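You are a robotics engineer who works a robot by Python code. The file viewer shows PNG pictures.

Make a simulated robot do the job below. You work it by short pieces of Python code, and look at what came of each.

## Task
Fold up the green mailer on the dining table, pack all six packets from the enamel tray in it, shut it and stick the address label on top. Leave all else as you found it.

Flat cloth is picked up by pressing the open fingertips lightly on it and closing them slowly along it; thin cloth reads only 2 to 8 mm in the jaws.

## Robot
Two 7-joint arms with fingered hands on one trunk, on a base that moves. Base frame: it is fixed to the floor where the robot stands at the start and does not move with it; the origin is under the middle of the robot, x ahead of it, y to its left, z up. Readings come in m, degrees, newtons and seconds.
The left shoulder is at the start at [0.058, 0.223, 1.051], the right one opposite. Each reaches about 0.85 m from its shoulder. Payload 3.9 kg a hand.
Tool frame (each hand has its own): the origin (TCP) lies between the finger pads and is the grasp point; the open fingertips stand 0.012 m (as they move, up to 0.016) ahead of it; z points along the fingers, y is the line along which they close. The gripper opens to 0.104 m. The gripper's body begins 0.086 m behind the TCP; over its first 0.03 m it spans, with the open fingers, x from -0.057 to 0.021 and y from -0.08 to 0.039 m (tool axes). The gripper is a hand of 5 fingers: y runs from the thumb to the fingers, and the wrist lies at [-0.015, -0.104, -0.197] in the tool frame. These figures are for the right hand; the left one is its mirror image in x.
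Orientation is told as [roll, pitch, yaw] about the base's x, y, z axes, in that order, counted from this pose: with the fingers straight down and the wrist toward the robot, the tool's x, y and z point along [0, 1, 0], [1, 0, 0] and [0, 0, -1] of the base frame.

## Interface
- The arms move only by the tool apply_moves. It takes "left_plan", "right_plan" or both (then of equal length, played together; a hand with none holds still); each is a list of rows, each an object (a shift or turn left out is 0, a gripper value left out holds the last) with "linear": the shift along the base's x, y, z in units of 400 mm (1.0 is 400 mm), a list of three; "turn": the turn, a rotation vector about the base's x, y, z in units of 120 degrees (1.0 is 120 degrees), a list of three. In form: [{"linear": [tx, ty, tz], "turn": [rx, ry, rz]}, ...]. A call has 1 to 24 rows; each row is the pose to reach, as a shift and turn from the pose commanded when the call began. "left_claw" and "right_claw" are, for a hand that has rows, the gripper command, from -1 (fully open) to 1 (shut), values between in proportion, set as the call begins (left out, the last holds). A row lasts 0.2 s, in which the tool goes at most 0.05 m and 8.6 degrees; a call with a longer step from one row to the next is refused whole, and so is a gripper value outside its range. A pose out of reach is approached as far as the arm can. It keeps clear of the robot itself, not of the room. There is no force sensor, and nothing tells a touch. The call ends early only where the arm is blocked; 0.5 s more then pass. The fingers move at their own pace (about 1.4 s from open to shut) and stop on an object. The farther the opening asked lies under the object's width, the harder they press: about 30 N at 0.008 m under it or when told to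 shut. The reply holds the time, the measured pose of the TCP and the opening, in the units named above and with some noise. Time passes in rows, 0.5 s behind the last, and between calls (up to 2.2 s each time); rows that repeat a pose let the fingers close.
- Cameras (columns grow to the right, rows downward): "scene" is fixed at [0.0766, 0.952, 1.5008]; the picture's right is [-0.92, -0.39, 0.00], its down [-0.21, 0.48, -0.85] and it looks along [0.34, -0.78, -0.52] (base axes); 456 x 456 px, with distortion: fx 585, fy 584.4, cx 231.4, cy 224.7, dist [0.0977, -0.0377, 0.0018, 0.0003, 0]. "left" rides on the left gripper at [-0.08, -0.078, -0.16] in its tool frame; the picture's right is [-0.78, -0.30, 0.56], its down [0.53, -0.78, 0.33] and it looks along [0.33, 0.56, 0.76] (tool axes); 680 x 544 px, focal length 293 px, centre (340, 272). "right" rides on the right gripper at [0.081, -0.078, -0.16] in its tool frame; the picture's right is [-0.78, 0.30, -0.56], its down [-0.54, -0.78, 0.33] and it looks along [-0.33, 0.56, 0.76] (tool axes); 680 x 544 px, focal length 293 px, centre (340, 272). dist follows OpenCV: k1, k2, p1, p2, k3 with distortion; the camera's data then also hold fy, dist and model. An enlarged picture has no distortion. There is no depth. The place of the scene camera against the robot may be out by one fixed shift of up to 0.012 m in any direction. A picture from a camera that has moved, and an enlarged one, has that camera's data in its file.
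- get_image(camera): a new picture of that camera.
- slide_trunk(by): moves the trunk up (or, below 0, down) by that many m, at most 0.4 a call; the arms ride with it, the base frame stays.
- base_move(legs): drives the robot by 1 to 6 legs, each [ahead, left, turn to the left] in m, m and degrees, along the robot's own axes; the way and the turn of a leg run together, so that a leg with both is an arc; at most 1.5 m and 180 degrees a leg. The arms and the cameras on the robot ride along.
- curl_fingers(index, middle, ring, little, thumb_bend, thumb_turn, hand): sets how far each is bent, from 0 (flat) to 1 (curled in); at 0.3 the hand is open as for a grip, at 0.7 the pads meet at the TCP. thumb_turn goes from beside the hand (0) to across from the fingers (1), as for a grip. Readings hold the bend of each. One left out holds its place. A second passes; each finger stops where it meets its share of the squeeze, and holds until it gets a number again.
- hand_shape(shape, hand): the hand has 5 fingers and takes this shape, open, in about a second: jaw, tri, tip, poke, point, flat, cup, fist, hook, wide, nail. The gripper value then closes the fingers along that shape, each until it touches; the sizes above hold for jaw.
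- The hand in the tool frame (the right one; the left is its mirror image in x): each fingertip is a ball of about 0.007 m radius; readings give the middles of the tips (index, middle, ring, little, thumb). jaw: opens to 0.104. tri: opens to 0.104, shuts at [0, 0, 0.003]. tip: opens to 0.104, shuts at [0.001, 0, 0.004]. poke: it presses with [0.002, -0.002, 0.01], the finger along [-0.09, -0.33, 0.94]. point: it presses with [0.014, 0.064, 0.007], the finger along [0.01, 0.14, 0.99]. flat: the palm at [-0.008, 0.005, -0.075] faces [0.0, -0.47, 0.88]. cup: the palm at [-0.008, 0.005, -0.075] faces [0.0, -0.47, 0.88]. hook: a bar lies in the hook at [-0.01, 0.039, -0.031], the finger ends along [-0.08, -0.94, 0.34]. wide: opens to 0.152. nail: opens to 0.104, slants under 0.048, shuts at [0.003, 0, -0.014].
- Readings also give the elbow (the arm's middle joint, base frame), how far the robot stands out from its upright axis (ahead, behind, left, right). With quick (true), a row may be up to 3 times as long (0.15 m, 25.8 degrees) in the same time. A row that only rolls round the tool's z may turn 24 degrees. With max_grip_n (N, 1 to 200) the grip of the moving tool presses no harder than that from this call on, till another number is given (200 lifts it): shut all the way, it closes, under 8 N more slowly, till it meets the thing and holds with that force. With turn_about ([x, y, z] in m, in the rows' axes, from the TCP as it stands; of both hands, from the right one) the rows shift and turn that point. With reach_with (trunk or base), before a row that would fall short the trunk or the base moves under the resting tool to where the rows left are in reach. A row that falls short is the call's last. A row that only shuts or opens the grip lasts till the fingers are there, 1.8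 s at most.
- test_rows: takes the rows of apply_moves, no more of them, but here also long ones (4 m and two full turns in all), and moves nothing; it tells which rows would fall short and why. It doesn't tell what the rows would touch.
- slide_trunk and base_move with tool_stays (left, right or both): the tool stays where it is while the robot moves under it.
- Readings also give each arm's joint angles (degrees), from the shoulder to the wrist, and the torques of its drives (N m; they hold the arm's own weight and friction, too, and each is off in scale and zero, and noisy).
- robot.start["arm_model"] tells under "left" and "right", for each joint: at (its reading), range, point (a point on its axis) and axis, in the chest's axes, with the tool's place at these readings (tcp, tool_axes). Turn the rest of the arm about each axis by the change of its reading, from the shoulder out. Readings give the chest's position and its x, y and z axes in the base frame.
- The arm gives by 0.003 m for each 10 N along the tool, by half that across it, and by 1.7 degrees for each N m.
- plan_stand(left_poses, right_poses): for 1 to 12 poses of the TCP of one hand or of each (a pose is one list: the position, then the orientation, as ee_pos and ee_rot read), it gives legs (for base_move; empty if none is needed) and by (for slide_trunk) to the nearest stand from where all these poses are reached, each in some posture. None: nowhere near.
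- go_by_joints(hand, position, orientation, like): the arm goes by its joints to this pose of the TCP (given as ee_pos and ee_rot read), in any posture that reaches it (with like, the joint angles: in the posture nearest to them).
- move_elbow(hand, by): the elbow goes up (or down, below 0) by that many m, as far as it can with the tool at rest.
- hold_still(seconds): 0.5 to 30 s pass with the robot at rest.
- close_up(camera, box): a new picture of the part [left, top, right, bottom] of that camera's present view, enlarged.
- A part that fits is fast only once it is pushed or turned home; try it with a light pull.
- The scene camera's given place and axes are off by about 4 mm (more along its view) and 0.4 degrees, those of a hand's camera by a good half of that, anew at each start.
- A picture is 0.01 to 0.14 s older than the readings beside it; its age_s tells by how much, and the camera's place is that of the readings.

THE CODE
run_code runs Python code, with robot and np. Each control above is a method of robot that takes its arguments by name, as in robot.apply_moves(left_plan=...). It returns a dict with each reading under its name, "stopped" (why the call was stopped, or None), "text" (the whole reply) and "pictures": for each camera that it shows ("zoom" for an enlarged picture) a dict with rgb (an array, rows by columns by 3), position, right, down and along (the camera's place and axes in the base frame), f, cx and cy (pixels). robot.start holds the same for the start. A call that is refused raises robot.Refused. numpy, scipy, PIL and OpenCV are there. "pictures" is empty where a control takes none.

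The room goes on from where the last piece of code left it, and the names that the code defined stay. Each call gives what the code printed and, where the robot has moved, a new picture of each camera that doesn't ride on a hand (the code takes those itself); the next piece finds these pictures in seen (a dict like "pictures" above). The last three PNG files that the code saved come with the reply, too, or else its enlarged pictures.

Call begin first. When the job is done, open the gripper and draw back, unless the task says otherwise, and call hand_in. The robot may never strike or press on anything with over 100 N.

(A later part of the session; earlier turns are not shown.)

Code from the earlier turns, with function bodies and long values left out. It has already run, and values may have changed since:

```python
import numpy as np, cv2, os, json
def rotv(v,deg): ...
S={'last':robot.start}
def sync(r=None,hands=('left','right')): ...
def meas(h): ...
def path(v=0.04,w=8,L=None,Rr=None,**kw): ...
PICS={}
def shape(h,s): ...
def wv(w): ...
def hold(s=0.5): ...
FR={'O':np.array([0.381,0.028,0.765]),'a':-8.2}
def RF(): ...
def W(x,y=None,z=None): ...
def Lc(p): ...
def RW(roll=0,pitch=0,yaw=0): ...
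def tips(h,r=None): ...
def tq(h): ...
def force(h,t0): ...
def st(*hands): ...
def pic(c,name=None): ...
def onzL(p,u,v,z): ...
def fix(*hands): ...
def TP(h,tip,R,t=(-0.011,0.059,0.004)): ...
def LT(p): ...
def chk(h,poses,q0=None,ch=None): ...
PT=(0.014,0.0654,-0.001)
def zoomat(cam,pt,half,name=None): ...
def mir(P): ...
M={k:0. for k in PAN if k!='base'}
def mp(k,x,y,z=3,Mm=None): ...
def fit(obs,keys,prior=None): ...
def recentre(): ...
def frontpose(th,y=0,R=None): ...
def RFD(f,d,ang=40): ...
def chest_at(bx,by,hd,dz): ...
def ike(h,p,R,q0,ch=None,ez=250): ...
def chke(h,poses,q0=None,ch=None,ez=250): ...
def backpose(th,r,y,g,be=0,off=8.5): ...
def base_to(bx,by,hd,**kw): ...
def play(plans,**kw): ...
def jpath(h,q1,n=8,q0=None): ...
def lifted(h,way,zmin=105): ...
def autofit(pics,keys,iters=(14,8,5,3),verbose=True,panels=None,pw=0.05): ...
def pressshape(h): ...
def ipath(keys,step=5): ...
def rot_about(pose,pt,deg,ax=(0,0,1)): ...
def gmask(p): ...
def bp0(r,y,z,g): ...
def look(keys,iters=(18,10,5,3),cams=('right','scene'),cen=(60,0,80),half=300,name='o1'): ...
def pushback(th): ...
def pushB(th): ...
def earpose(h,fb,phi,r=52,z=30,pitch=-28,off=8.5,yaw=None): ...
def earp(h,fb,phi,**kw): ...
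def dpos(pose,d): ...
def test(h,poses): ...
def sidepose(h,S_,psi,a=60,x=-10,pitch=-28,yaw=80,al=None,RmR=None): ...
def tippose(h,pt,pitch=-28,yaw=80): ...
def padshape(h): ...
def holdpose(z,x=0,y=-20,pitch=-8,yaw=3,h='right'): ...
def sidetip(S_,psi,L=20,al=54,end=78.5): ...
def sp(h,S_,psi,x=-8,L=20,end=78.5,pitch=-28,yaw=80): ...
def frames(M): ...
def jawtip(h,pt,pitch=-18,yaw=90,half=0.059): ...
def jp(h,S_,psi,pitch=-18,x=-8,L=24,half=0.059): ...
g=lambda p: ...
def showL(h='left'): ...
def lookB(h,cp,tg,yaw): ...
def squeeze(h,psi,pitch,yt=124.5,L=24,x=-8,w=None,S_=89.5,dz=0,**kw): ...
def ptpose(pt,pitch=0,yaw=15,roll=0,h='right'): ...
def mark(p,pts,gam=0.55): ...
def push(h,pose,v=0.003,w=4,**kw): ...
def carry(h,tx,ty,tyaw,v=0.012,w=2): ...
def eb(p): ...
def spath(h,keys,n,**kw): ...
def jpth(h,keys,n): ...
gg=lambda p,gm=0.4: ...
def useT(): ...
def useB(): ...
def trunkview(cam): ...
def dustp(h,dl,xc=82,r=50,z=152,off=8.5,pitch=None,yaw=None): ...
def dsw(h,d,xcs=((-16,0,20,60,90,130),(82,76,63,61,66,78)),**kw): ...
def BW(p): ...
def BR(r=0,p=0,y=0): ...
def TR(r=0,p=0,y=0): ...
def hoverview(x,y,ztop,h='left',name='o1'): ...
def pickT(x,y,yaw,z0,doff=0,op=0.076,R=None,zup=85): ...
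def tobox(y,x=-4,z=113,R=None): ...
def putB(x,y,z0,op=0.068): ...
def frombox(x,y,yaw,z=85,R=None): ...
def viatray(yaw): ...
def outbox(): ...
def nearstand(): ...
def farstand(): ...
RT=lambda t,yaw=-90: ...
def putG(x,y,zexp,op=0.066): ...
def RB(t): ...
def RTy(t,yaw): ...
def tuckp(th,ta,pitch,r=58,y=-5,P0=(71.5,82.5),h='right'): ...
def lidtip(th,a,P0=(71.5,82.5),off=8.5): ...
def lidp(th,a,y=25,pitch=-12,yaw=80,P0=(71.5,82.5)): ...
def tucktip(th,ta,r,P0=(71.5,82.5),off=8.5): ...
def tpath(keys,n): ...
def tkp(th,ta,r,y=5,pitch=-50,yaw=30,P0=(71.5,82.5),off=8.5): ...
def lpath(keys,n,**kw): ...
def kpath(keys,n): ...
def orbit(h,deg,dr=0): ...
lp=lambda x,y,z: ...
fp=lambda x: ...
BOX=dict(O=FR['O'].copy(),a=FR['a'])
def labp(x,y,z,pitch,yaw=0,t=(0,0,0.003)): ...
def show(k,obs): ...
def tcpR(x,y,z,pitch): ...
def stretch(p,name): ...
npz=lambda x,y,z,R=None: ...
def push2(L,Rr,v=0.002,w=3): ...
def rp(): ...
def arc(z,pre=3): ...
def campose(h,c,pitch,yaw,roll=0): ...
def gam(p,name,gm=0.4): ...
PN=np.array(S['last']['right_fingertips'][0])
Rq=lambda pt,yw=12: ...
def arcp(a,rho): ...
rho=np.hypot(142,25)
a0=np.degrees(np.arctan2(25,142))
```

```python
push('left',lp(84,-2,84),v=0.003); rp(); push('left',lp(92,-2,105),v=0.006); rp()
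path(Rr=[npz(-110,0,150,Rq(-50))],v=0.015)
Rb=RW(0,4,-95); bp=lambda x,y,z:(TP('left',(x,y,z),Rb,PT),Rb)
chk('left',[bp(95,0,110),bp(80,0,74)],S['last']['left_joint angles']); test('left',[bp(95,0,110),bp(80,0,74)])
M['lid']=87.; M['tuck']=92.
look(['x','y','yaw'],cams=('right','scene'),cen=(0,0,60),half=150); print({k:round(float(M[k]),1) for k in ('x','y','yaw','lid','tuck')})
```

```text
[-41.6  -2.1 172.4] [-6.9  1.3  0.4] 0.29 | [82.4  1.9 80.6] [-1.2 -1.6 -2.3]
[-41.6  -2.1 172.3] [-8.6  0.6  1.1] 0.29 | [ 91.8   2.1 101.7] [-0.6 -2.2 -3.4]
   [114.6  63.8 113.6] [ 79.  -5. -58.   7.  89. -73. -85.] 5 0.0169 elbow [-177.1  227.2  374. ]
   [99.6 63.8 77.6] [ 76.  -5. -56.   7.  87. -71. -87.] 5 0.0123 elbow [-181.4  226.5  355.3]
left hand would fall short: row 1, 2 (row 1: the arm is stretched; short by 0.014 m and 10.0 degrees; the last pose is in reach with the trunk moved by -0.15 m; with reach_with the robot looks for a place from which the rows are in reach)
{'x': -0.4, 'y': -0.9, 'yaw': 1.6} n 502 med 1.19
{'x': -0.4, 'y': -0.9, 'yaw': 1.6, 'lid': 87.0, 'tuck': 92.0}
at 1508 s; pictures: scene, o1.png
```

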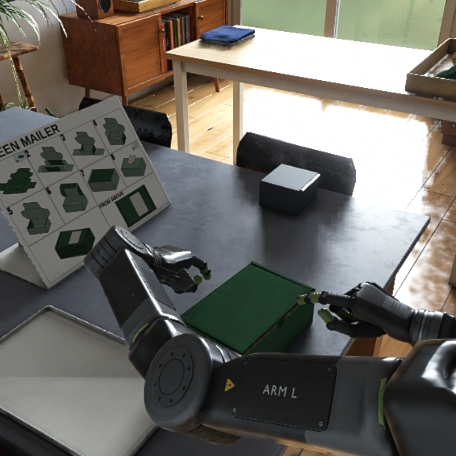

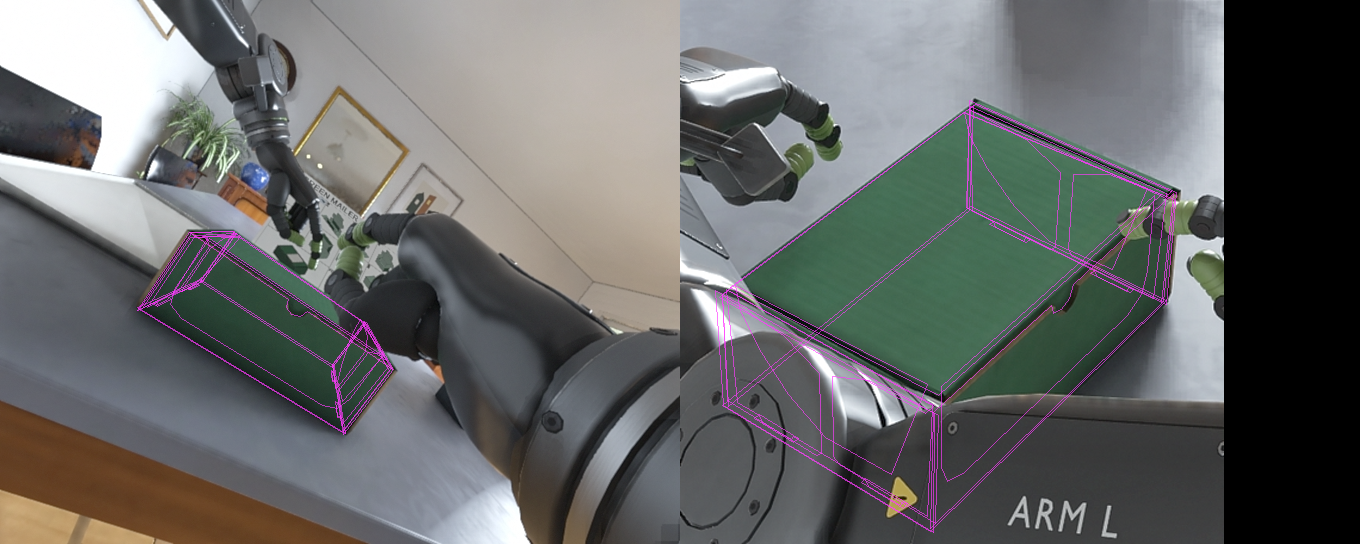

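```python
recentre(); BOX['O']=FR['O'].copy(); BOX['a']=FR['a']
Rb=RW(0,0,-88); bp=lambda x,y,z:(TP('left',(x,y,z),Rb,PT),Rb)
x,y,h=S['last']['robot x, y, heading']; print(Lc(np.array([x,y,0.76])),h-FR['a'],S['last']['chest position'])
for b in [(-520,170,-18),(-520,200,-22)]:
    c=chest_at(*b,1.195); print(b,LT(W(b[0],b[1],0)))
    chk('left',[bp(95,65,110),bp(80,65,74)],S['last']['left_joint angles'],c)
    chk('right',[npz(-76,65,82,Rq(-55)),npz(*np.insert(arcp(35,146),1,65),Rq(-46)),npz(*np.insert(arcp(60,146),1,65),Rq(-25))],S['last']['right_joint angles'],c)
```

```text
frame in table coords [-30.2 170.9   0. ] -6.990005505773354
[-527.6   98.6   -0.5] -7.1099944942266475 [-0.1274, 0.4375, 1.1943]
(-520, 170, -18) [-525.6  403.     0. ]
   [106.7 130.8 109. ] [ 63.  23. -49.  53.  82. -72. -55.] 43 0.0 elbow [-134.8  402.6  297. ]
   [ 91.7 130.8  73. ] [ 59.  24. -50.  55.  81. -68. -56.] 47 0.0 elbow [-145.3  409.3  277.2]
   [-108.    43.8   31.3] [ -8.   6. -26.  96. -22.   9.  24.] 29 0.0 elbow [-617.1  -61.2  109.4]
   [-87.4  42.2 120.3] [  3.  14. -35. 115.  -9. -25.  21.] 29 0.0 elbow [-570.7 -120.6  114.3]
   [-53.6  39.5 181.4] [ 26.   9. -36. 116.  10. -68.  16.] 28 0.0 elbow [-443.2 -132.6  144. ]
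(-520, 200, -22) [-522.   432.7    0. ]
   [106.7 130.8 109. ] [ 62.  26. -49.  56.  81. -70. -51.] 45 0.0 elbow [-121.9  420.5  293.2]
   [ 91.7 130.8  73. ] [ 58.  26. -49.  58.  80. -67. -51.] 48 0.0 elbow [-132.1  426.9  274.2]
   [-108.    43.8   31.3] [ -4.  11. -29.  94. -21.   9.  27.] 34 0.0 elbow [-617.7  -55.6  110.3]
   [-87.4  42.2 120.3] [  9.  20. -39. 112.  -6. -24.  26.] 32 0.0 elbow [-571.8 -124.5  125.9]
   [-53.6  39.5 181.4] [ 33.  16. -42. 113.  16. -64.  21.] 31 0.0 elbow [-450.8 -149.1  167.8]
at 1508 s; pictures: none, as the robot has not moved
```

```python
path(L=[lp(95,30,160)],Rr=[npz(-125,0,150,Rq(-50))],v=0.015)
base_to(-520,200,-22,tool_stays='both'); sync(); st()
chk('left',[bp(95,0,110),bp(80,0,74)],S['last']['left_joint angles']); test('left',[bp(95,0,110),bp(80,0,74)])
```

```text
base [-0.075, 0.5217, -36.8] None chest [-538.9  206.   434.5]
L tcp [ 99.5  94.6 144.6] rpy [  0.3 -12.  -79.8] err [0. 0. 0.] w 0.0959 bend [0.29, 1.0, 1.0, 1.0, 0.99, 0.88] q [ 57  29 -46  68  82 -60 -40]
R tcp [-161.2  -24.   103.3] rpy [ -0.3 -50.   12.1] err [0. 0. 0.] w 0.0961 bend [0.29, 1.0, 1.0, 1.0, 0.99, 0.87] q [ -6  31 -29 118  -8  -8  30]
   [106.7  65.8 109. ] [ 66.  15. -52.  44.  79. -67. -52.] 38 0.0 elbow [-119.7  358.8  308.1]
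   [91.7 65.8 73. ] [ 62.  16. -52.  47.  79. -64. -52.] 39 0.0 elbow [-128.5  365.6  287. ]
every row is in reach
at 1515 s; pictures: scene
```

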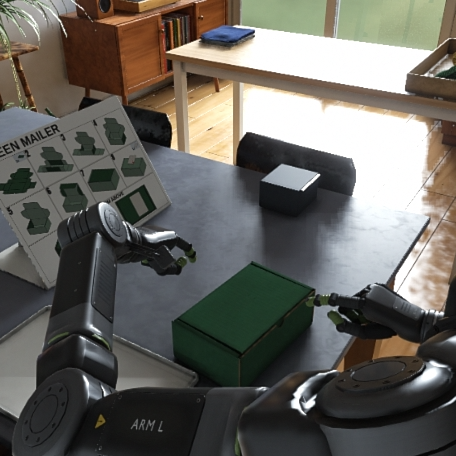

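```python
Rb=RF()@rotv([0,1,0],6)@RF().T@RW(0,-3,-97)
chk('left',[bp(95,0,110),bp(80,0,74)],S['last']['left_joint angles']); test('left',[bp(95,0,110),bp(80,0,74)])
path(L=[bp(95,0,120),bp(90,0,73)],Rr=[npz(-100,0,100,Rq(-55)),npz(-90,0,81.5,Rq(-55))],v=0.012); fix('left','right'); tR=tq('right'); tL=tq('left'); rp(); print(tips('left'))
zr=zoomat('right',(-72,-1,82),35,'zr1'); zl=zoomat('left',(-72,-1,82),35,'zl1'); zs=zoomat('scene',(0,-1,80),150,'zs1')
```

```text
[116.3  63.1 103.3] [ 76.   3. -49.   7.  90. -74. -80.] 5 0.008 elbow [-121.7  285.4  360.2]
   [101.3  63.1  67.3] [ 73.   3. -47.   7.  89. -72. -82.] 5 0.005 elbow [-127.3  284.6  341.3]
left hand would fall short: row 1, 2 (row 1: the arm is stretched; short by 0.006 m and 2.0 degrees; the last pose is in reach with the trunk moved by -0.15 m; with reach_with the robot looks for a place from which the rows are in reach)
STOPPED: left off by 50 mm, 2 deg | ['left hand out of reach, approached as far as the arm can: row 6 (row 6: the arm is stretched; short by 0.004 m and 2.0 degrees)', "left joints allow a turn about the tool's z of: [0.0, -140.0]", "right joints allow a turn about the tool's z of: [40.0, -270.0]"]
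Traceback (most recent call last):
  File "code278", line 3, in <module>
    path(L=[bp(95,0,120),bp(90,0,73)],Rr=[npz(-100,0,100,Rq(-55)),npz(-90,0,81.5,Rq(-55))],v=0.012); fix('left','right'); tR=tq('right'); tL=tq('left'); rp(); print(tips('left'))
    ~~~~^^^^^^^^^^^^^^^^^^^^^^^^^^^^^^^^^^^^^^^^^^^^^^^^^^^^^^^^^^^^^^^^^^^^^^^^^^^^^^^^^^^^^^^^^^^
  File "code4", line 53, in path
    return play(plans,**kw)
  File "code52", line 13, in play
    print('STOPPED:',bad,'|',[l for l in r['text'].split('\n') if not l.startswith(('left_','right_','time','trunk','robot x','stands','chest'))]); sync(r,list(plans)); raise RuntimeError('move cut short')
                                                                                                                                                                         ^^^^^^^^^^^^^^^^^^^^^^^^^^^^^^^^^^^^
RuntimeError: move cut short
at 1516 s; pictures: scene
```

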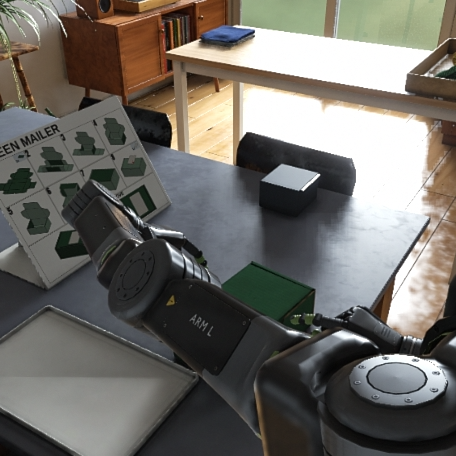

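```python
st(); Rb=RW(0,-1,-90)
path(L=[bp(95,0,120),bp(90,0,73)],Rr=[npz(-100,0,100,Rq(-55)),npz(-90,0,81.5,Rq(-55))],v=0.012); fix('left','right'); tR=tq('right'); tL=tq('left'); rp(); print(tips('left')); st()
zr=zoomat('right',(-72,-1,82),35,'zr1'); zl=zoomat('left',(-72,-1,82),35,'zl1'); zs=zoomat('scene',(0,-1,80),150,'zs1')
```

```text
L tcp [113.6  65.3 116.4] rpy [ -5.5  -4.4 -95.3] err [0. 0. 0.] w 0.0959 bend [0.29, 1.0, 1.0, 1.0, 0.99, 0.88] q [ 75   6 -47  16  88 -75 -75]
R tcp [-131.6  -22.5   50. ] rpy [  0.3 -55.1  11.9] err [0. 0. 0.] w 0.0961 bend [0.29, 1.0, 1.0, 1.0, 0.99, 0.87] q [ -5  22 -28 101 -10   9  27]
[-90.5   1.   79.9] [0. 0. 0.] 0.29 | [90.8  3.9 72.1] [0. 0. 0.]
[[ 90.8   3.9  72.1]
 [114.4  73.  128.8]
 [130.   77.3 133.3]
 [142.2  77.1 137.9]
 [ 88.2  34.7  96.5]]
L tcp [105.   65.4  70.7] rpy [  0.1  -1.1 -89.8] err [ 1.   0.  -0.2] w 0.0959 bend [0.29, 1.0, 1.0, 1.0, 0.99, 0.88] q [ 64  14 -51  40  81 -65 -59]
R tcp [-121.9  -20.2   29.5] rpy [ -0.5 -55.2  12.6] err [ 0.1  1.1 -1.3] w 0.0961 bend [0.29, 1.0, 1.0, 1.0, 0.99, 0.87] q [ -3  20 -28  95 -11  12  26]
at 1519 s; pictures: scene, zr1.png, zl1.png, zs1.png
```

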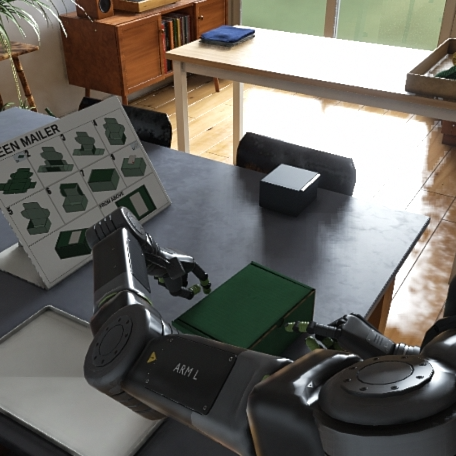

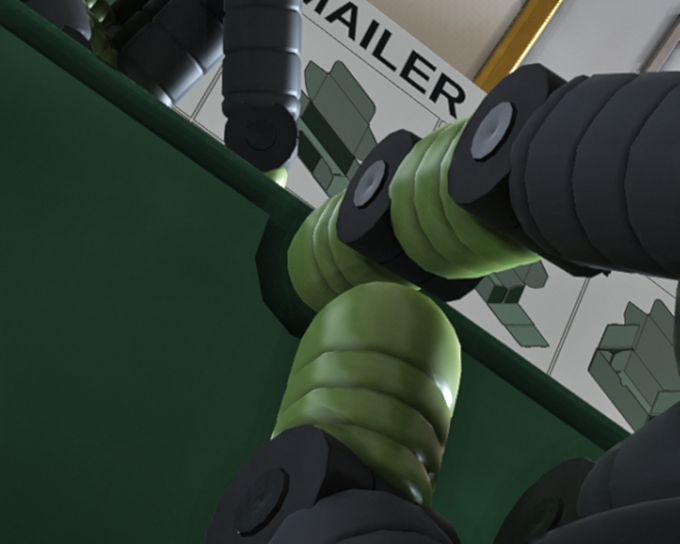

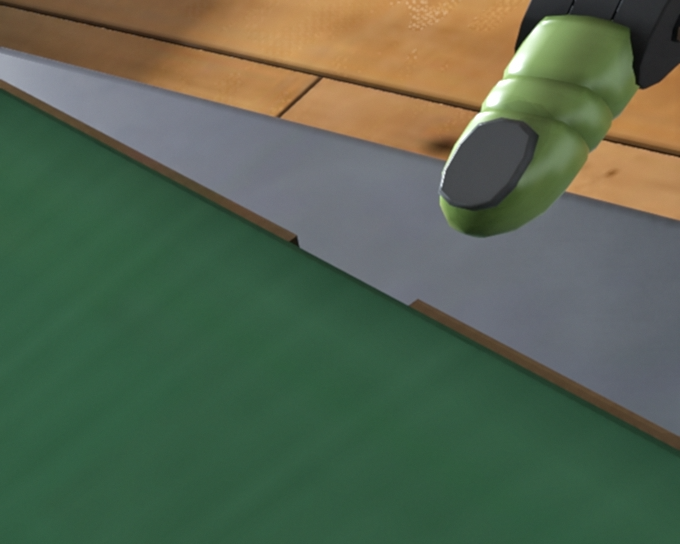

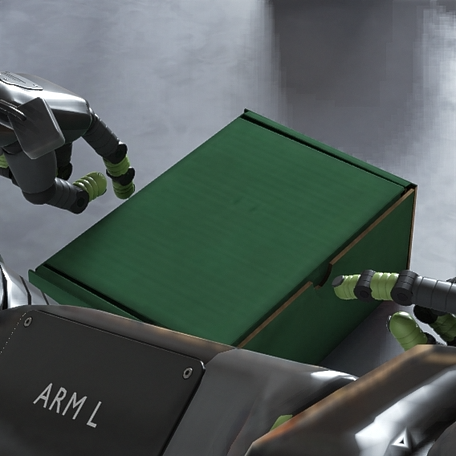

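```python
push2(bp(82,-2,74),npz(-79,0,82,Rq(-55)),v=0.003); rp()
push2(bp(79,-2,74),npz(-75.5,0,82,Rq(-55))); rp()
push2(bp(77,-2,74),npz(-73.5,0,82,Rq(-55))); rp()
rho=145.0
for a in (4,8,13,18,23):
    x,z=arcp(a,rho); push('right',npz(x,0,z,Rq(-55)),v=0.002); print(round(x,1),round(z,1),end=' '); rp()
zr=zoomat('right',(-62,-1,120),55,'zr1'); zs=zoomat('scene',(0,-1,80),150,'zs1')
```

```text
[-82.1   1.   81.2] [-0.3  0.1 -0.1] 0.29 | [81.1  1.  74.1] [-0.5  0.3  0.5]
[-78.1   0.7  81.3] [ 0.9  1.3 -0.5] 0.29 | [79.9  0.8 73.9] [0.1 0.8 1.3]
[-77.6   1.2  83.5] [-3.   0.4  0.6] 0.29 | [79.2  0.2 74.1] [ 3.1 -0.7 -0.6]
-73.1 91.1 [-76.3   1.   92.4] [-5.6  0.6  0.1] 0.29 | [79.2  0.8 75.5] [ 4.2 -1.  -0.3]
-72.1 101.2 [-72.9   1.5 102.3] [-2.3  1.5 -0.5] 0.26 | [78.4  3.3 72.1] [ 4.3 -0.1  0.3]
-69.8 113.6 [-70.6  -1.4 112.7] [-1.2  1.4  0.1] 0.29 | [77.6  1.4 72.7] [2.7 0.3 0.4]
-66.4 125.8 [-69.5  -0.7 125.1] [ 0.9  2.  -0.8] 0.29 | [77.8 -0.2 73.2] [0.9 0.1 1. ]
-62.0 137.7 [-63.5   1.4 138.6] [-2.5  1.1 -0.4] 0.29 | [77.6 -0.9 72.9] [0.5 0.2 0.4]
at 1531 s; pictures: scene, zr1.png, zs1.png
```

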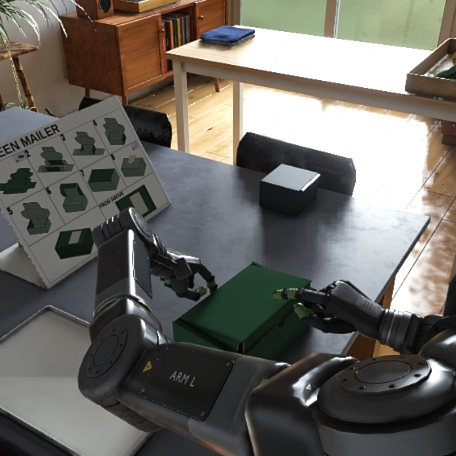

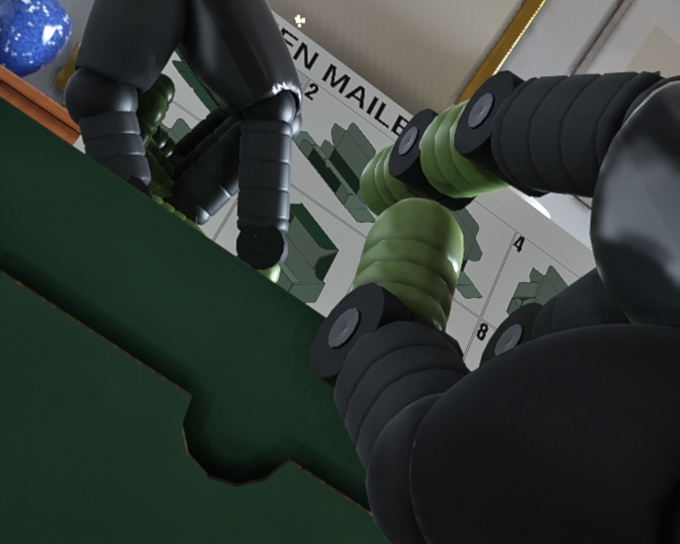

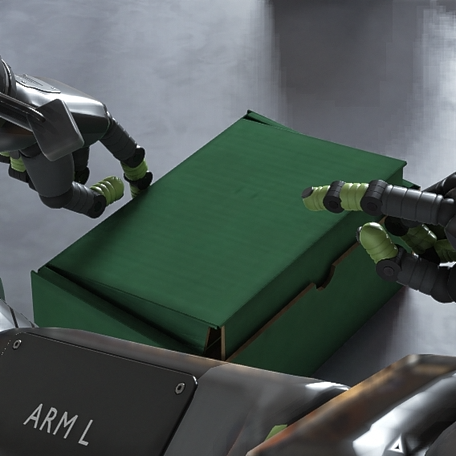

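```python
path(Rr=[npz(-90,0,138,Rq(-55)),npz(-88,0,105,Rq(-55))],v=0.01); fix('right')
M['lid']=76.; M['tuck']=95.
look(['x','y','yaw','lid'],cams=('right','left','scene'),cen=(0,0,60),half=150); print({k:round(float(M[k]),1) for k in ('x','y','yaw','lid','tuck')})
def avgread(n=3):
    A=[]
    for i in range(n):
        hold(0.5); A.append(np.r_[tips('right')[0],tips('left')[0],force('left',tL),force('right',tR)])
    return np.round(np.mean(A,0),1)
tR=tq('right'); print(avgread())
```

```text
{'x': -1.8, 'y': 0.8, 'yaw': -0.3, 'lid': 77.7} n 584 med 1.24
{'x': -1.8, 'y': 0.8, 'yaw': -0.3, 'lid': 77.7, 'tuck': 95.0}
[-87.2   1.2 106.1  76.9  -0.9  73.3   0.8   0.2  -0.3   1.7   0.7  -0.6]
at 1534 s; pictures: scene, o1.png
```

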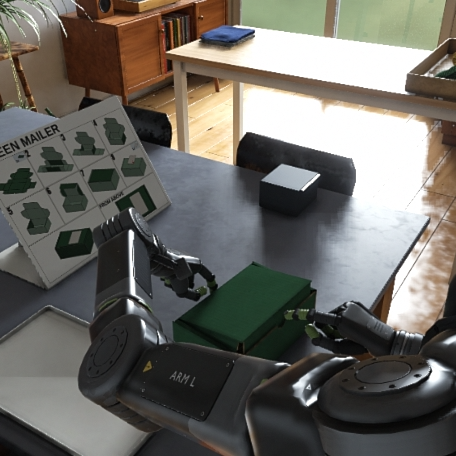

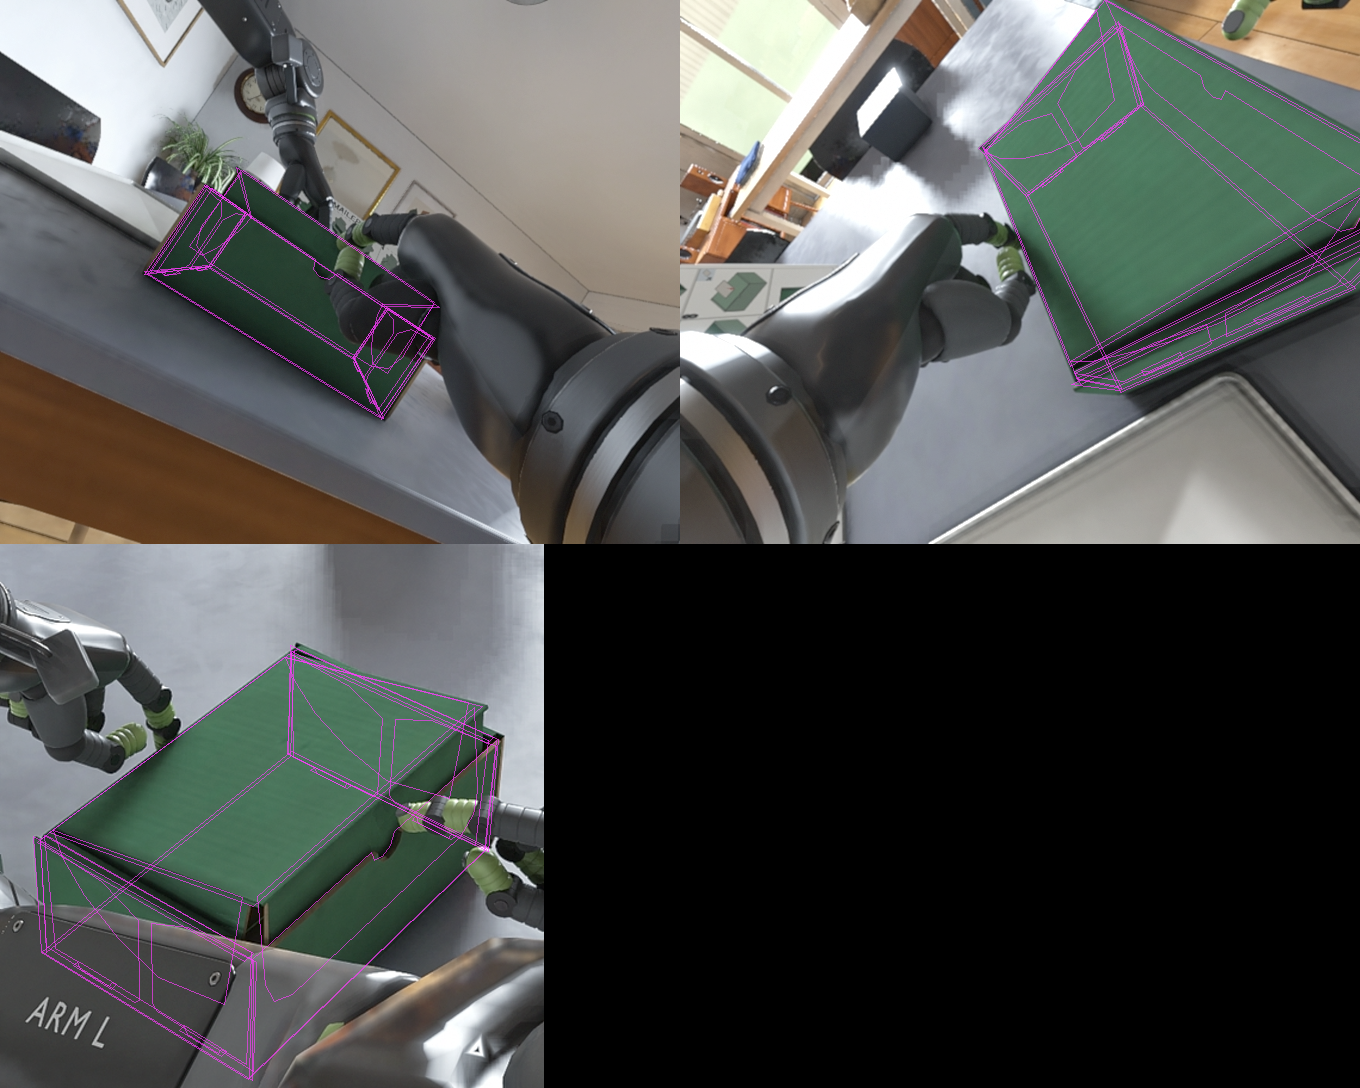

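```python
path(Rr=[npz(-82,0,99,Rq(-55))],v=0.004)
for xl,xr in ((77,-77),(76,-74),(75,-71.5)):
    push2(bp(xl,-2,74),npz(xr,0,99,Rq(-55))); rp()
rho=np.hypot(71.5+71.5,18); a=np.degrees(np.arctan2(18,143)); print(rho,a)
def step(da,pt,Ft=7.0):
    global rho,a
    a+=da; x,z=arcp(a,rho); push('right',npz(x,0,z,Rq(pt)),v=0.002,w=2)
    F=force('left',tL)[0]/np.cos(np.radians(a)); rho+=float(np.clip((F-Ft)*0.35,-1.0,1.0))
    print(round(a,1),round(rho,1),round(F,1),end=' '); rp(); return F
for i in range(7): F=step(2,-55)
zr=zoomat('right',(-62,-1,120),55,'zr1'); zs=zoomat('scene',(0,-1,80),150,'zs1')
```

```text
[-77.3   0.9  98.7] [ 0.7  0.9 -0.8] 0.29 | [76.9 -0.7 72.4] [0.9 0.7 0.2]
[-75.4   1.4  99.3] [-5.7  0.1  1.2] 0.29 | [77.6 -0.9 73.6] [2.5 0.3 0.5]
[-73.4   0.1  98.9] [-9.8  0.   3.4] 0.29 | [80.4  0.9 73.4] [ 7.1 -0.6  0.2]
144.12841496387864 7.174324236482296
9.2 144.7 8.7 [-73.8   1.3 103.9] [-7.7  0.4  2.1] 0.28 | [78.6  0.5 72.6] [8.6 0.4 0.1]
11.2 145.3 8.8 [-73.3   0.7 109. ] [-6.7  1.1  1.3] 0.29 | [78.4  0.5 72.5] [ 8.6 -0.2 -1.3]
13.2 145.8 8.3 [-72.7   2.1 113.7] [-5.   1.1  1.1] 0.28 | [78.7  0.2 72.6] [ 8.1  0.1 -0.2]
15.2 145.8 7.0 [-69.8   1.8 120.5] [-5.9  0.2  1.2] 0.29 | [77.8  0.4 73.6] [6.8 0.7 0.2]
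17.2 145.9 7.1 [-68.7   2.9 123.9] [-7.2  0.3  1.7] 0.29 | [77.5  0.1 74.1] [ 6.8 -0.5 -1.1]
19.2 145.8 6.9 [-66.    1.2 131.9] [-6.7  1.2  1.7] 0.27 | [77.5  0.2 74.5] [ 6.5 -0.6 -1. ]
21.2 145.8 6.9 [-64.8   1.4 136. ] [-7.4  1.5  2.3] 0.29 | [77.3  0.1 74.8] [ 6.4 -0.6 -0.2]
at 1546 s; pictures: scene, zr1.png, zs1.png
```

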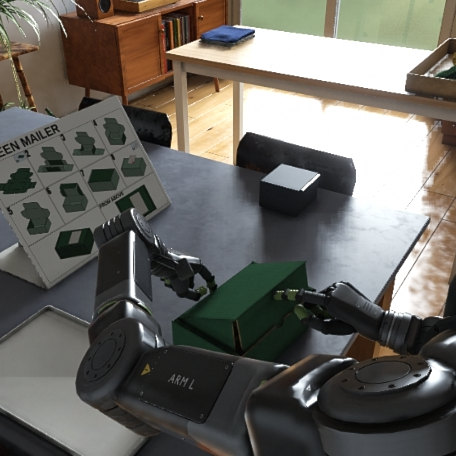

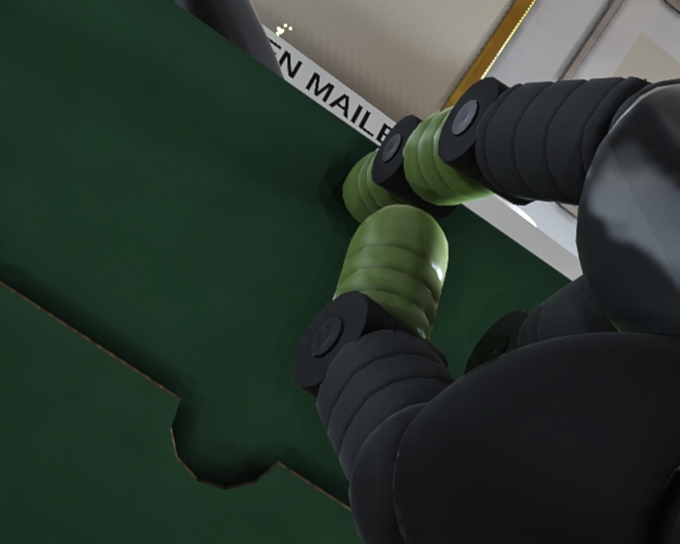

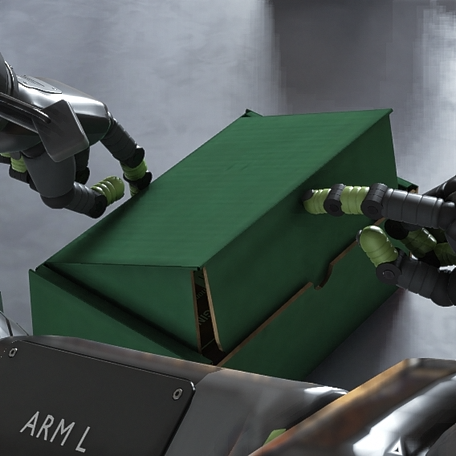

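```python
for i in range(8): F=step(2,-55+max(0,a-24)*0.9)
zr=zoomat('right',(-55,-1,120),80,'zr1'); zs=zoomat('scene',(0,-1,100),150,'zs1'); pl=pic('left','l1')
```

```text
23.2 145.7 6.9 [-65.6   1.1 138.5] [-5.8  2.5  2.1] 0.3 | [77.4  0.2 74.8] [ 6.3 -0.1  0.4]
25.2 145.6 6.6 [-61.8   1.1 143.9] [-6.8  2.   1.8] 0.28 | [77.3  0.1 74.7] [ 6.  -0.4  0.7]
27.2 145.5 6.6 [-57.   -0.1 151.7] [-6.8  2.3  2.7] 0.28 | [77.1  0.1 74.8] [ 5.9 -0.7 -0.6]
29.2 145.3 6.4 [-58.7  -0.1 154.8] [-8.2  1.7  4.2] 0.3 | [76.   0.5 73.6] [ 5.6 -0.1 -0.1]
31.2 145.2 6.8 [-54.1   0.5 158.9] [-8.1  1.8  3.4] 0.29 | [75.9  0.1 74.1] [ 5.8 -1.1  0.2]
33.2 145.2 6.9 [-52.6   0.2 163.7] [-8.6  1.7  3.9] 0.3 | [76.9 -0.9 74.5] [ 5.8 -0.7 -0.5]
35.2 145.1 7.0 [-47.1   0.8 169.3] [-7.7  2.1  3.5] 0.28 | [76.5  0.2 74.6] [5.7 0.2 0.4]
37.2 145.3 7.4 [-43.6   0.4 174. ] [-7.7  3.   3.7] 0.29 | [77.3 -0.3 74. ] [ 5.9 -0.5 -0.8]
at 1554 s; pictures: scene, zr1.png, zs1.png, l1.png
```

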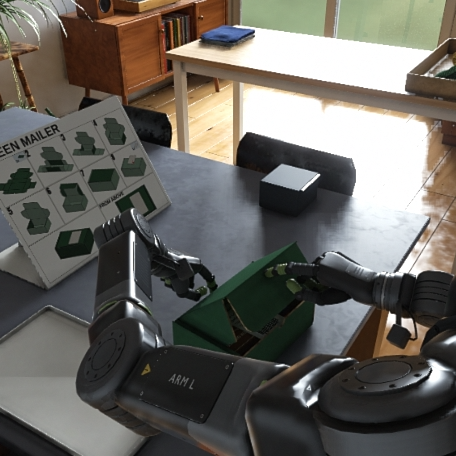

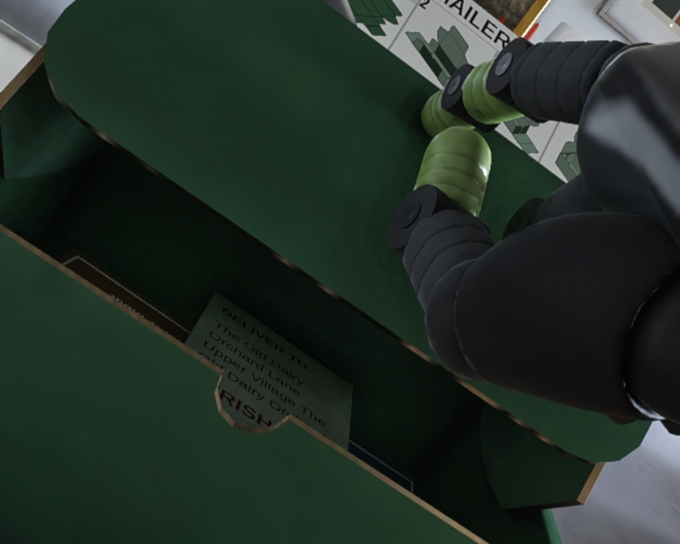

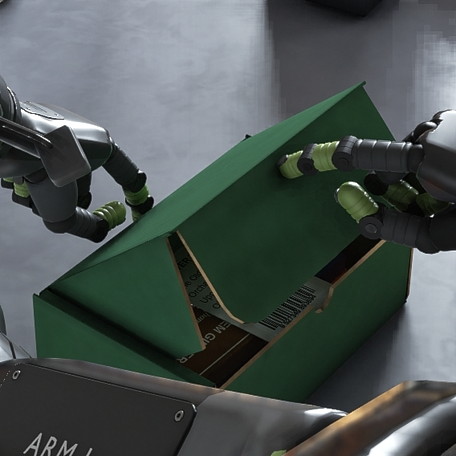

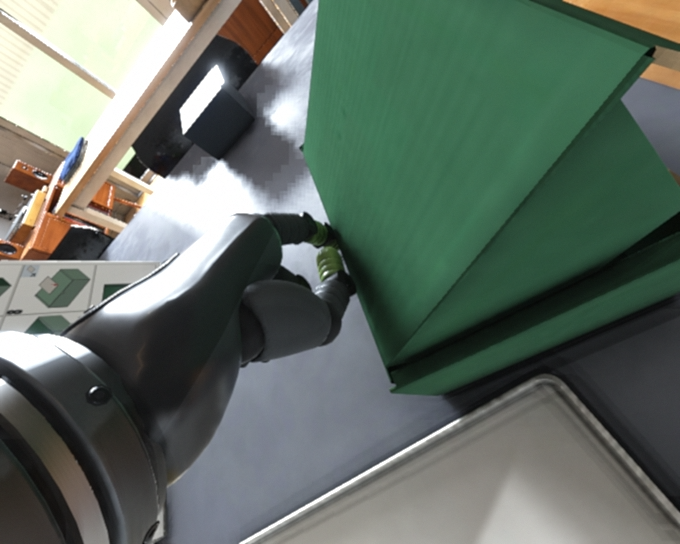

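```python
for i in range(10): F=step(2,-55+max(0,a-24)*0.9,Ft=6.5)
zr=zoomat('right',(-20,-1,110),110,'zr1'); zs=zoomat('scene',(0,-1,120),150,'zs1'); pl=pic('left','l1')
```

```text
39.2 145.6 7.4 [-43.3  -0.9 176.6] [-8.5  3.   3.5] 0.29 | [76.3  0.2 74. ] [ 5.7 -0.4  0.6]
41.2 145.9 7.3 [-40.5  -0.3 181.1] [-8.4  2.7  3.1] 0.3 | [76.2 -0.1 74.1] [ 5.5 -1.3 -1. ]
43.2 145.9 6.6 [-34.2   2.4 184.3] [-7.   3.3  2.6] 0.28 | [77.3 -0.3 74.3] [ 4.8 -0.   0.2]
45.2 146.2 7.2 [-33.2   0.5 188.1] [-9.2  2.9  3. ] 0.29 | [77.3 -0.2 74.3] [ 5.1 -0.2 -0.5]
47.2 146.5 7.4 [-30.8   1.5 191.6] [-6.3  3.7  1.5] 0.3 | [77.3 -0.1 74.3] [5.  0.3 0.5]
49.2 147.2 8.6 [-26.3   0.4 194.3] [-8.8  3.4  2.5] 0.29 | [77.6  0.4 73.3] [ 5.6 -0.6 -0.2]
51.2 147.9 8.5 [-20.2   0.  198.8] [-6.1  4.1  1.3] 0.29 | [76.8  0.2 73.6] [ 5.3 -0.9 -0. ]
53.2 148.3 7.7 [-17.7   1.  201.9] [-7.5  3.6  0.9] 0.3 | [76.9 -0.9 74.4] [4.6 0.9 0.5]
55.2 149.0 8.6 [-13.6   2.5 204.1] [-5.6  3.7  0.1] 0.3 | [76.9  0.8 73.9] [ 4.9 -0.8 -0. ]
57.2 149.3 7.4 [ -6.8   1.  207.6] [-3.7  4.1 -0.8] 0.28 | [76.8  0.8 73.7] [ 4.  -0.1 -0.3]
at 1565 s; pictures: scene, zr1.png, zs1.png, l1.png
```

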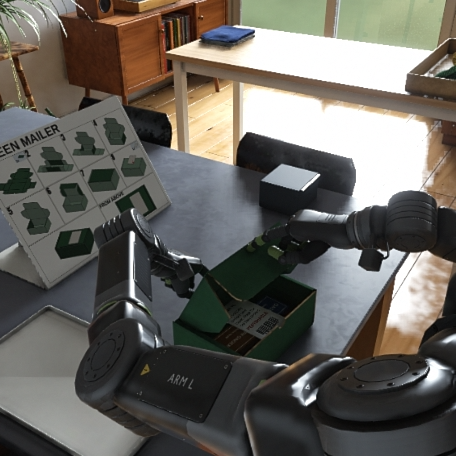

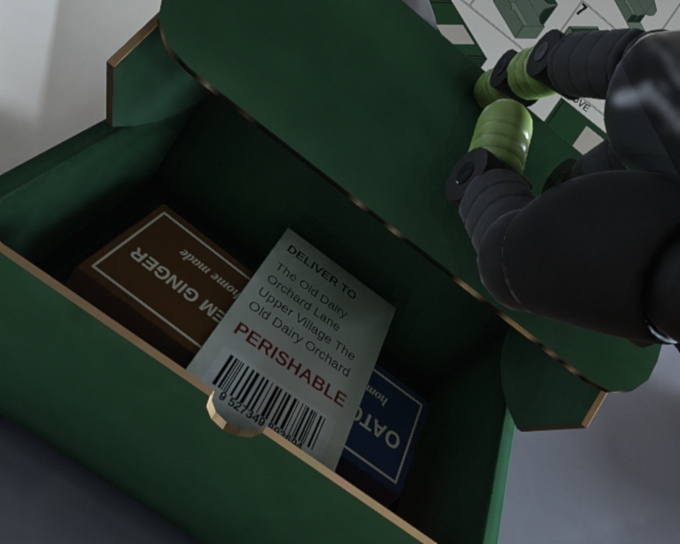

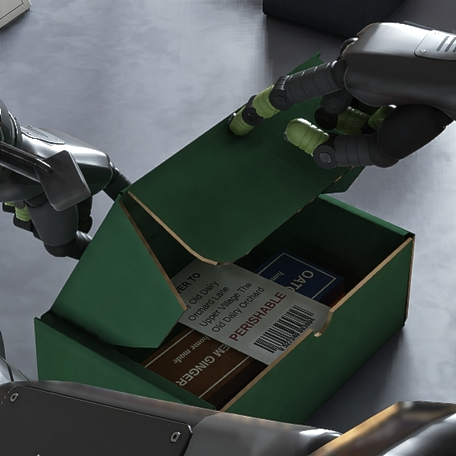

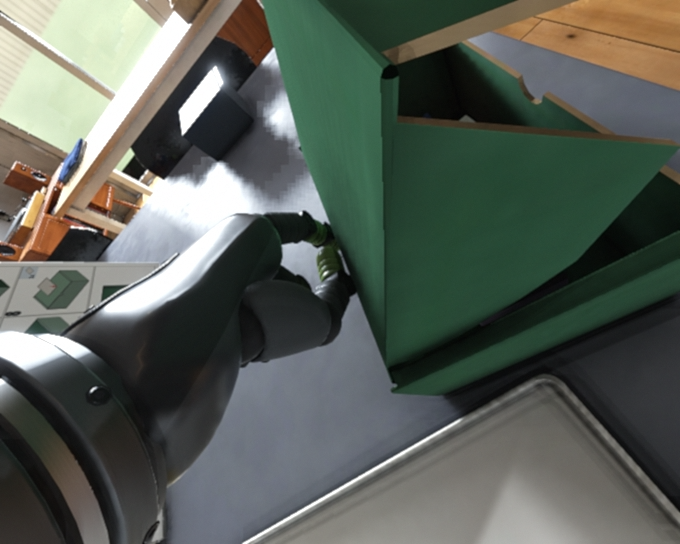

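```python
PICS['zrA']=zr; PICS['zsA']=zs
zs2=zoomat('scene',(-10,-20,65),75,'zs1'); gam(zs2,'zs1',0.6); zr2=zoomat('right',(-10,-20,65),70,'zr1'); gam(zr2,'zr1',0.55)
M['lid']=30.; M['tuck']=90.
look(['x','y','yaw','lid','tuck','DL','DR'],cams=('right','left','scene'),cen=(0,0,100),half=170); print({k:round(float(M[k]),1) for k in ('x','y','yaw','lid','tuck','DL','DR')})
```

```text
{'x': -2.0, 'y': 0.4, 'yaw': -0.1, 'lid': 26.4, 'tuck': 87.8, 'DL': 88.6, 'DR': 88.2} n 638 med 1.18
{'x': -2.0, 'y': 0.4, 'yaw': -0.1, 'lid': 26.4, 'tuck': 87.8, 'DL': 88.6, 'DR': 88.2}
at 1565 s; pictures: zs1.png, zr1.png, o1.png
```

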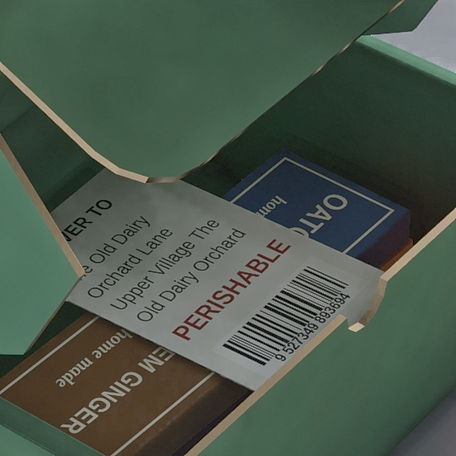

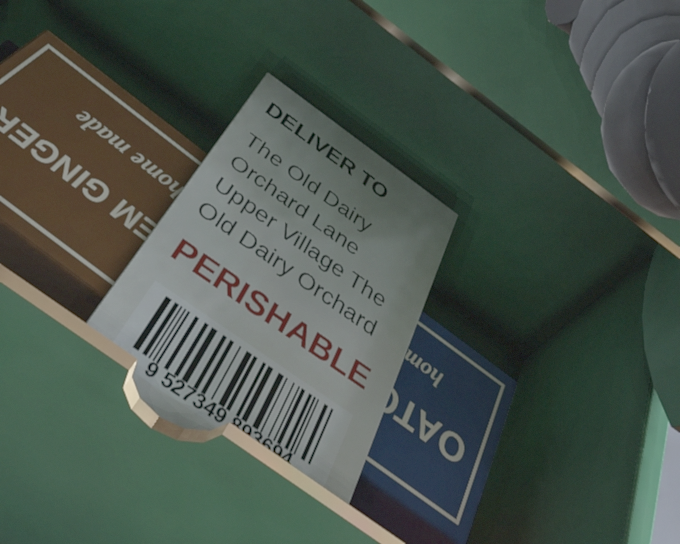

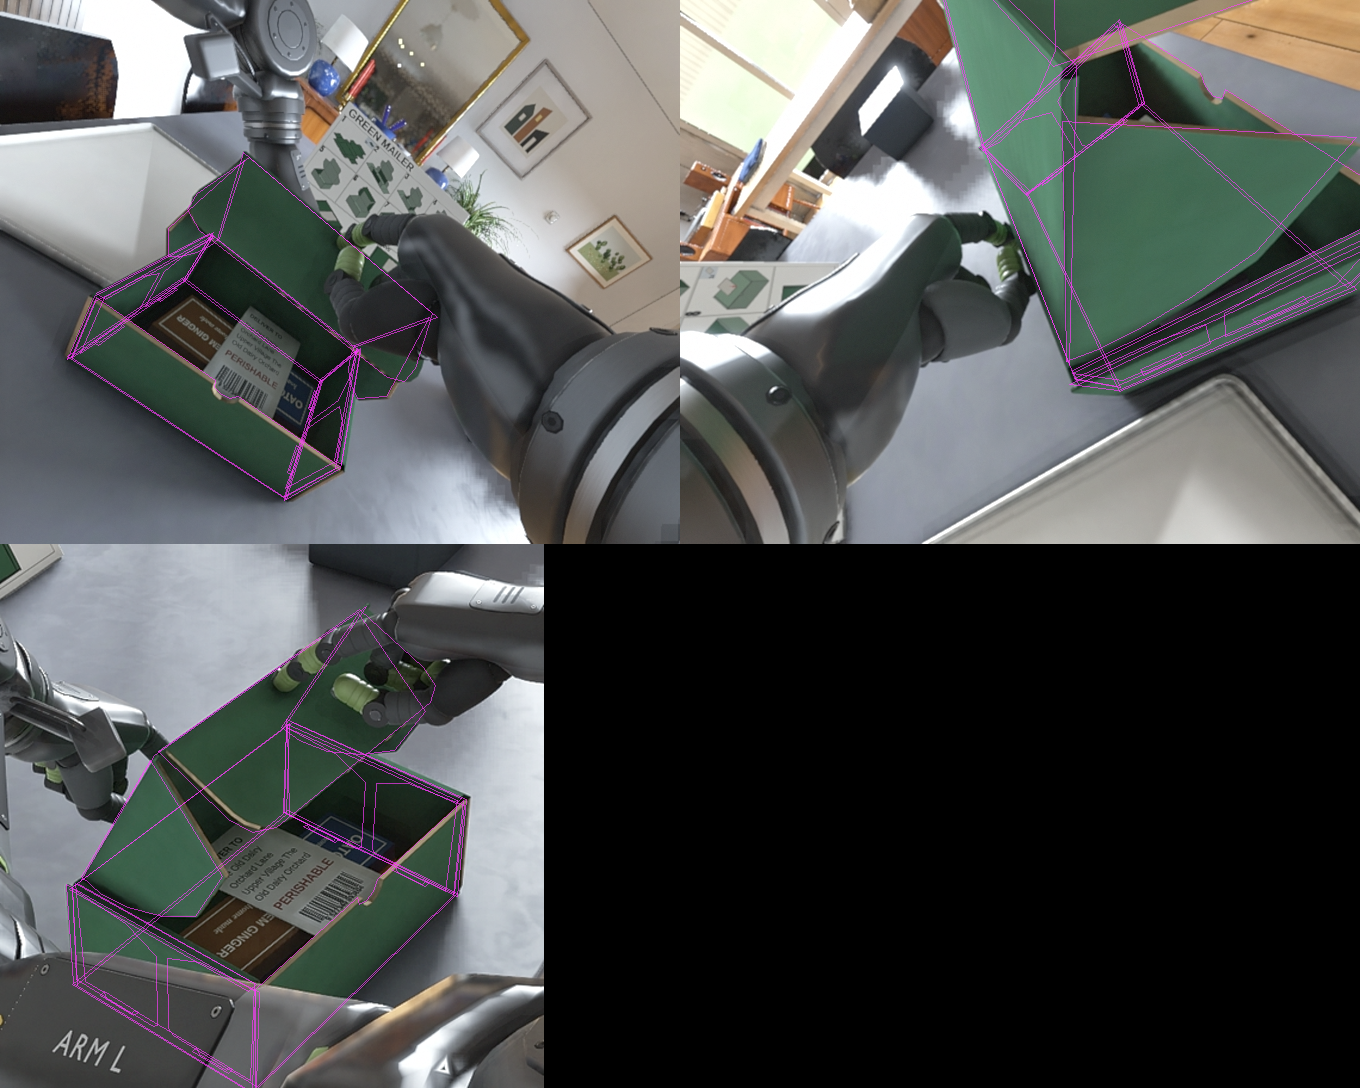

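```python
p,R=meas('right')
show('P of PERISH',[(zr2,181,243),(zs2,177,332)]); show('E end',[(zr2,367,388),(zs2,290,247)])
show('barcode TL',[(zr2,164,297),(zs2,222,345)]); show('barcode TR',[(zr2,333,406),(zs2,321,262)])
show('blue corner',[(zr2,518,379),(zs2,284,149)]); show('blue inner',[(zr2,458,524),(zs2,399,209)])
show('ginger G',[(zr2,90,195),(zs2,140,372)])
for z in (60,62,64): print(z,[onzL(zr2,u,v,z) for u,v in ((268,73),(459,215),(88,320),(350,501),(49,30),(518,379))])
```

```text
P of PERISH [-16.7  15.8  48.1] tool [ 29.9 -14.8 139.2] [array([ 1.2, -1.2]), array([0.6, 1. ])]
E end [-16.9 -45.8  43.9] tool [-30.4 -28.  136.7] [array([-1.,  1.]), array([-0.5, -0.9])]
barcode TL [-31.2  11.   47.1] tool [ 28.2 -28.8 133.1] [array([ 1.8, -1.8]), array([0.9, 1.5])]
barcode TR [-34.9 -37.2  53. ] tool [-18.2 -38.1 121.5] [array([-2.2,  2.5]), array([-1.2, -2. ])]
blue corner [ 14.1 -85.5  46.1] tool [-75.7  -7.1 144.6] [array([-1.6,  1.4]), array([-0.6, -1.6])]
blue inner [-36.5 -81.7  47. ] tool [-61.5 -50.2 121.8] [array([-0.7,  0.9]), array([-0.4, -0.6])]
ginger G [-21.3  40.4  50. ] tool [ 54.9 -13.5 137.8] [array([ 4.3, -3.9]), array([2.2, 3.5])]
60 [array([38.7, 26.6, 60. ]), array([ 39.8, -44.4,  60. ]), array([-57.3,  21.9,  60. ]), array([-57., -49.,  60.]), array([ 2.1, 75.9, 60. ]), array([  1.5, -79.5,  60. ])]
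62 [array([36.4, 26.5, 62. ]), array([ 37.5, -43.8,  62. ]), array([-58.7,  21.9,  62. ]), array([-58.4, -48.3,  62. ]), array([ 0.2, 75.4, 62. ]), array([ -0.5, -78.6,  62. ])]
64 [array([34.2, 26.5, 64. ]), array([ 35.2, -43.2,  64. ]), array([-60.1,  21.9,  64. ]), array([-59.8, -47.7,  64. ]), array([-1.8, 74.9, 64. ]), array([ -2.4, -77.7,  64. ])]
at 1565 s; pictures: none, as the robot has not moved
```

```python
for i in range(4): F=step(-2,-55+max(0,a-24)*0.9,Ft=4.5)
for d in (2,4,7):
    x,z=arcp(a,rho+d); push2(bp(75+d*0.7,-2,74),npz(x,0,z,Rq(-55+(a-24)*0.9)),v=0.001); rp()
x,z=arcp(a,rho+35); push2(bp(92,-2,80),npz(x,0,z,Rq(-55+(a-24)*0.9)),v=0.005)
M['lid']=42.; look(['x','y','yaw','lid','tuck'],cams=('right','left','scene'),cen=(0,0,100),half=170); print({k:round(float(M[k]),1) for k in ('x','y','yaw','lid','tuck','DL','DR')})
```

```text
55.2 150.0 6.5 [-12.6   0.  204.6] [-2.1  4.3 -2.3] 0.29 | [76.  -0.2 72.7] [ 3.7 -0.2  0.6]
53.2 150.6 6.3 [-17.9   1.1 201.3] [-4.5  3.6 -1.7] 0.29 | [76.  -0.3 74.4] [3.8 0.7 1. ]
51.2 150.9 5.1 [-21.2   0.7 197.6] [-5.9  3.6 -0.4] 0.27 | [76.1  0.5 74.2] [3.2 0.7 0.3]
49.2 150.7 4.0 [-25.6  -0.4 195.3] [-4.7  3.5 -1.3] 0.3 | [75.8 -1.1 72.4] [2.6 0.4 1. ]
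[-25.5  -0.3 196.8] [-3.3  3.8 -2.1] 0.28 | [75.9 -0.5 73.8] [ 1.8  0.1 -0.1]
[-27.   -1.1 196.7] [-5.6  3.3 -1.3] 0.28 | [76.6 -0.9 72.8] [-0.1  0.1 -0.3]
[-31.5   0.5 199.7] [-3.8  3.8 -2. ] 0.28 | [80.4  1.1 72.5] [-0.4  0.1 -0.2]
{'x': -2.6, 'y': -0.1, 'yaw': -0.3, 'lid': 42.1, 'tuck': 77.4} n 620 med 1.31
{'x': -2.6, 'y': -0.1, 'yaw': -0.3, 'lid': 42.1, 'tuck': 77.4, 'DL': 88.6, 'DR': 88.2}
at 1573 s; pictures: scene, o1.png
```

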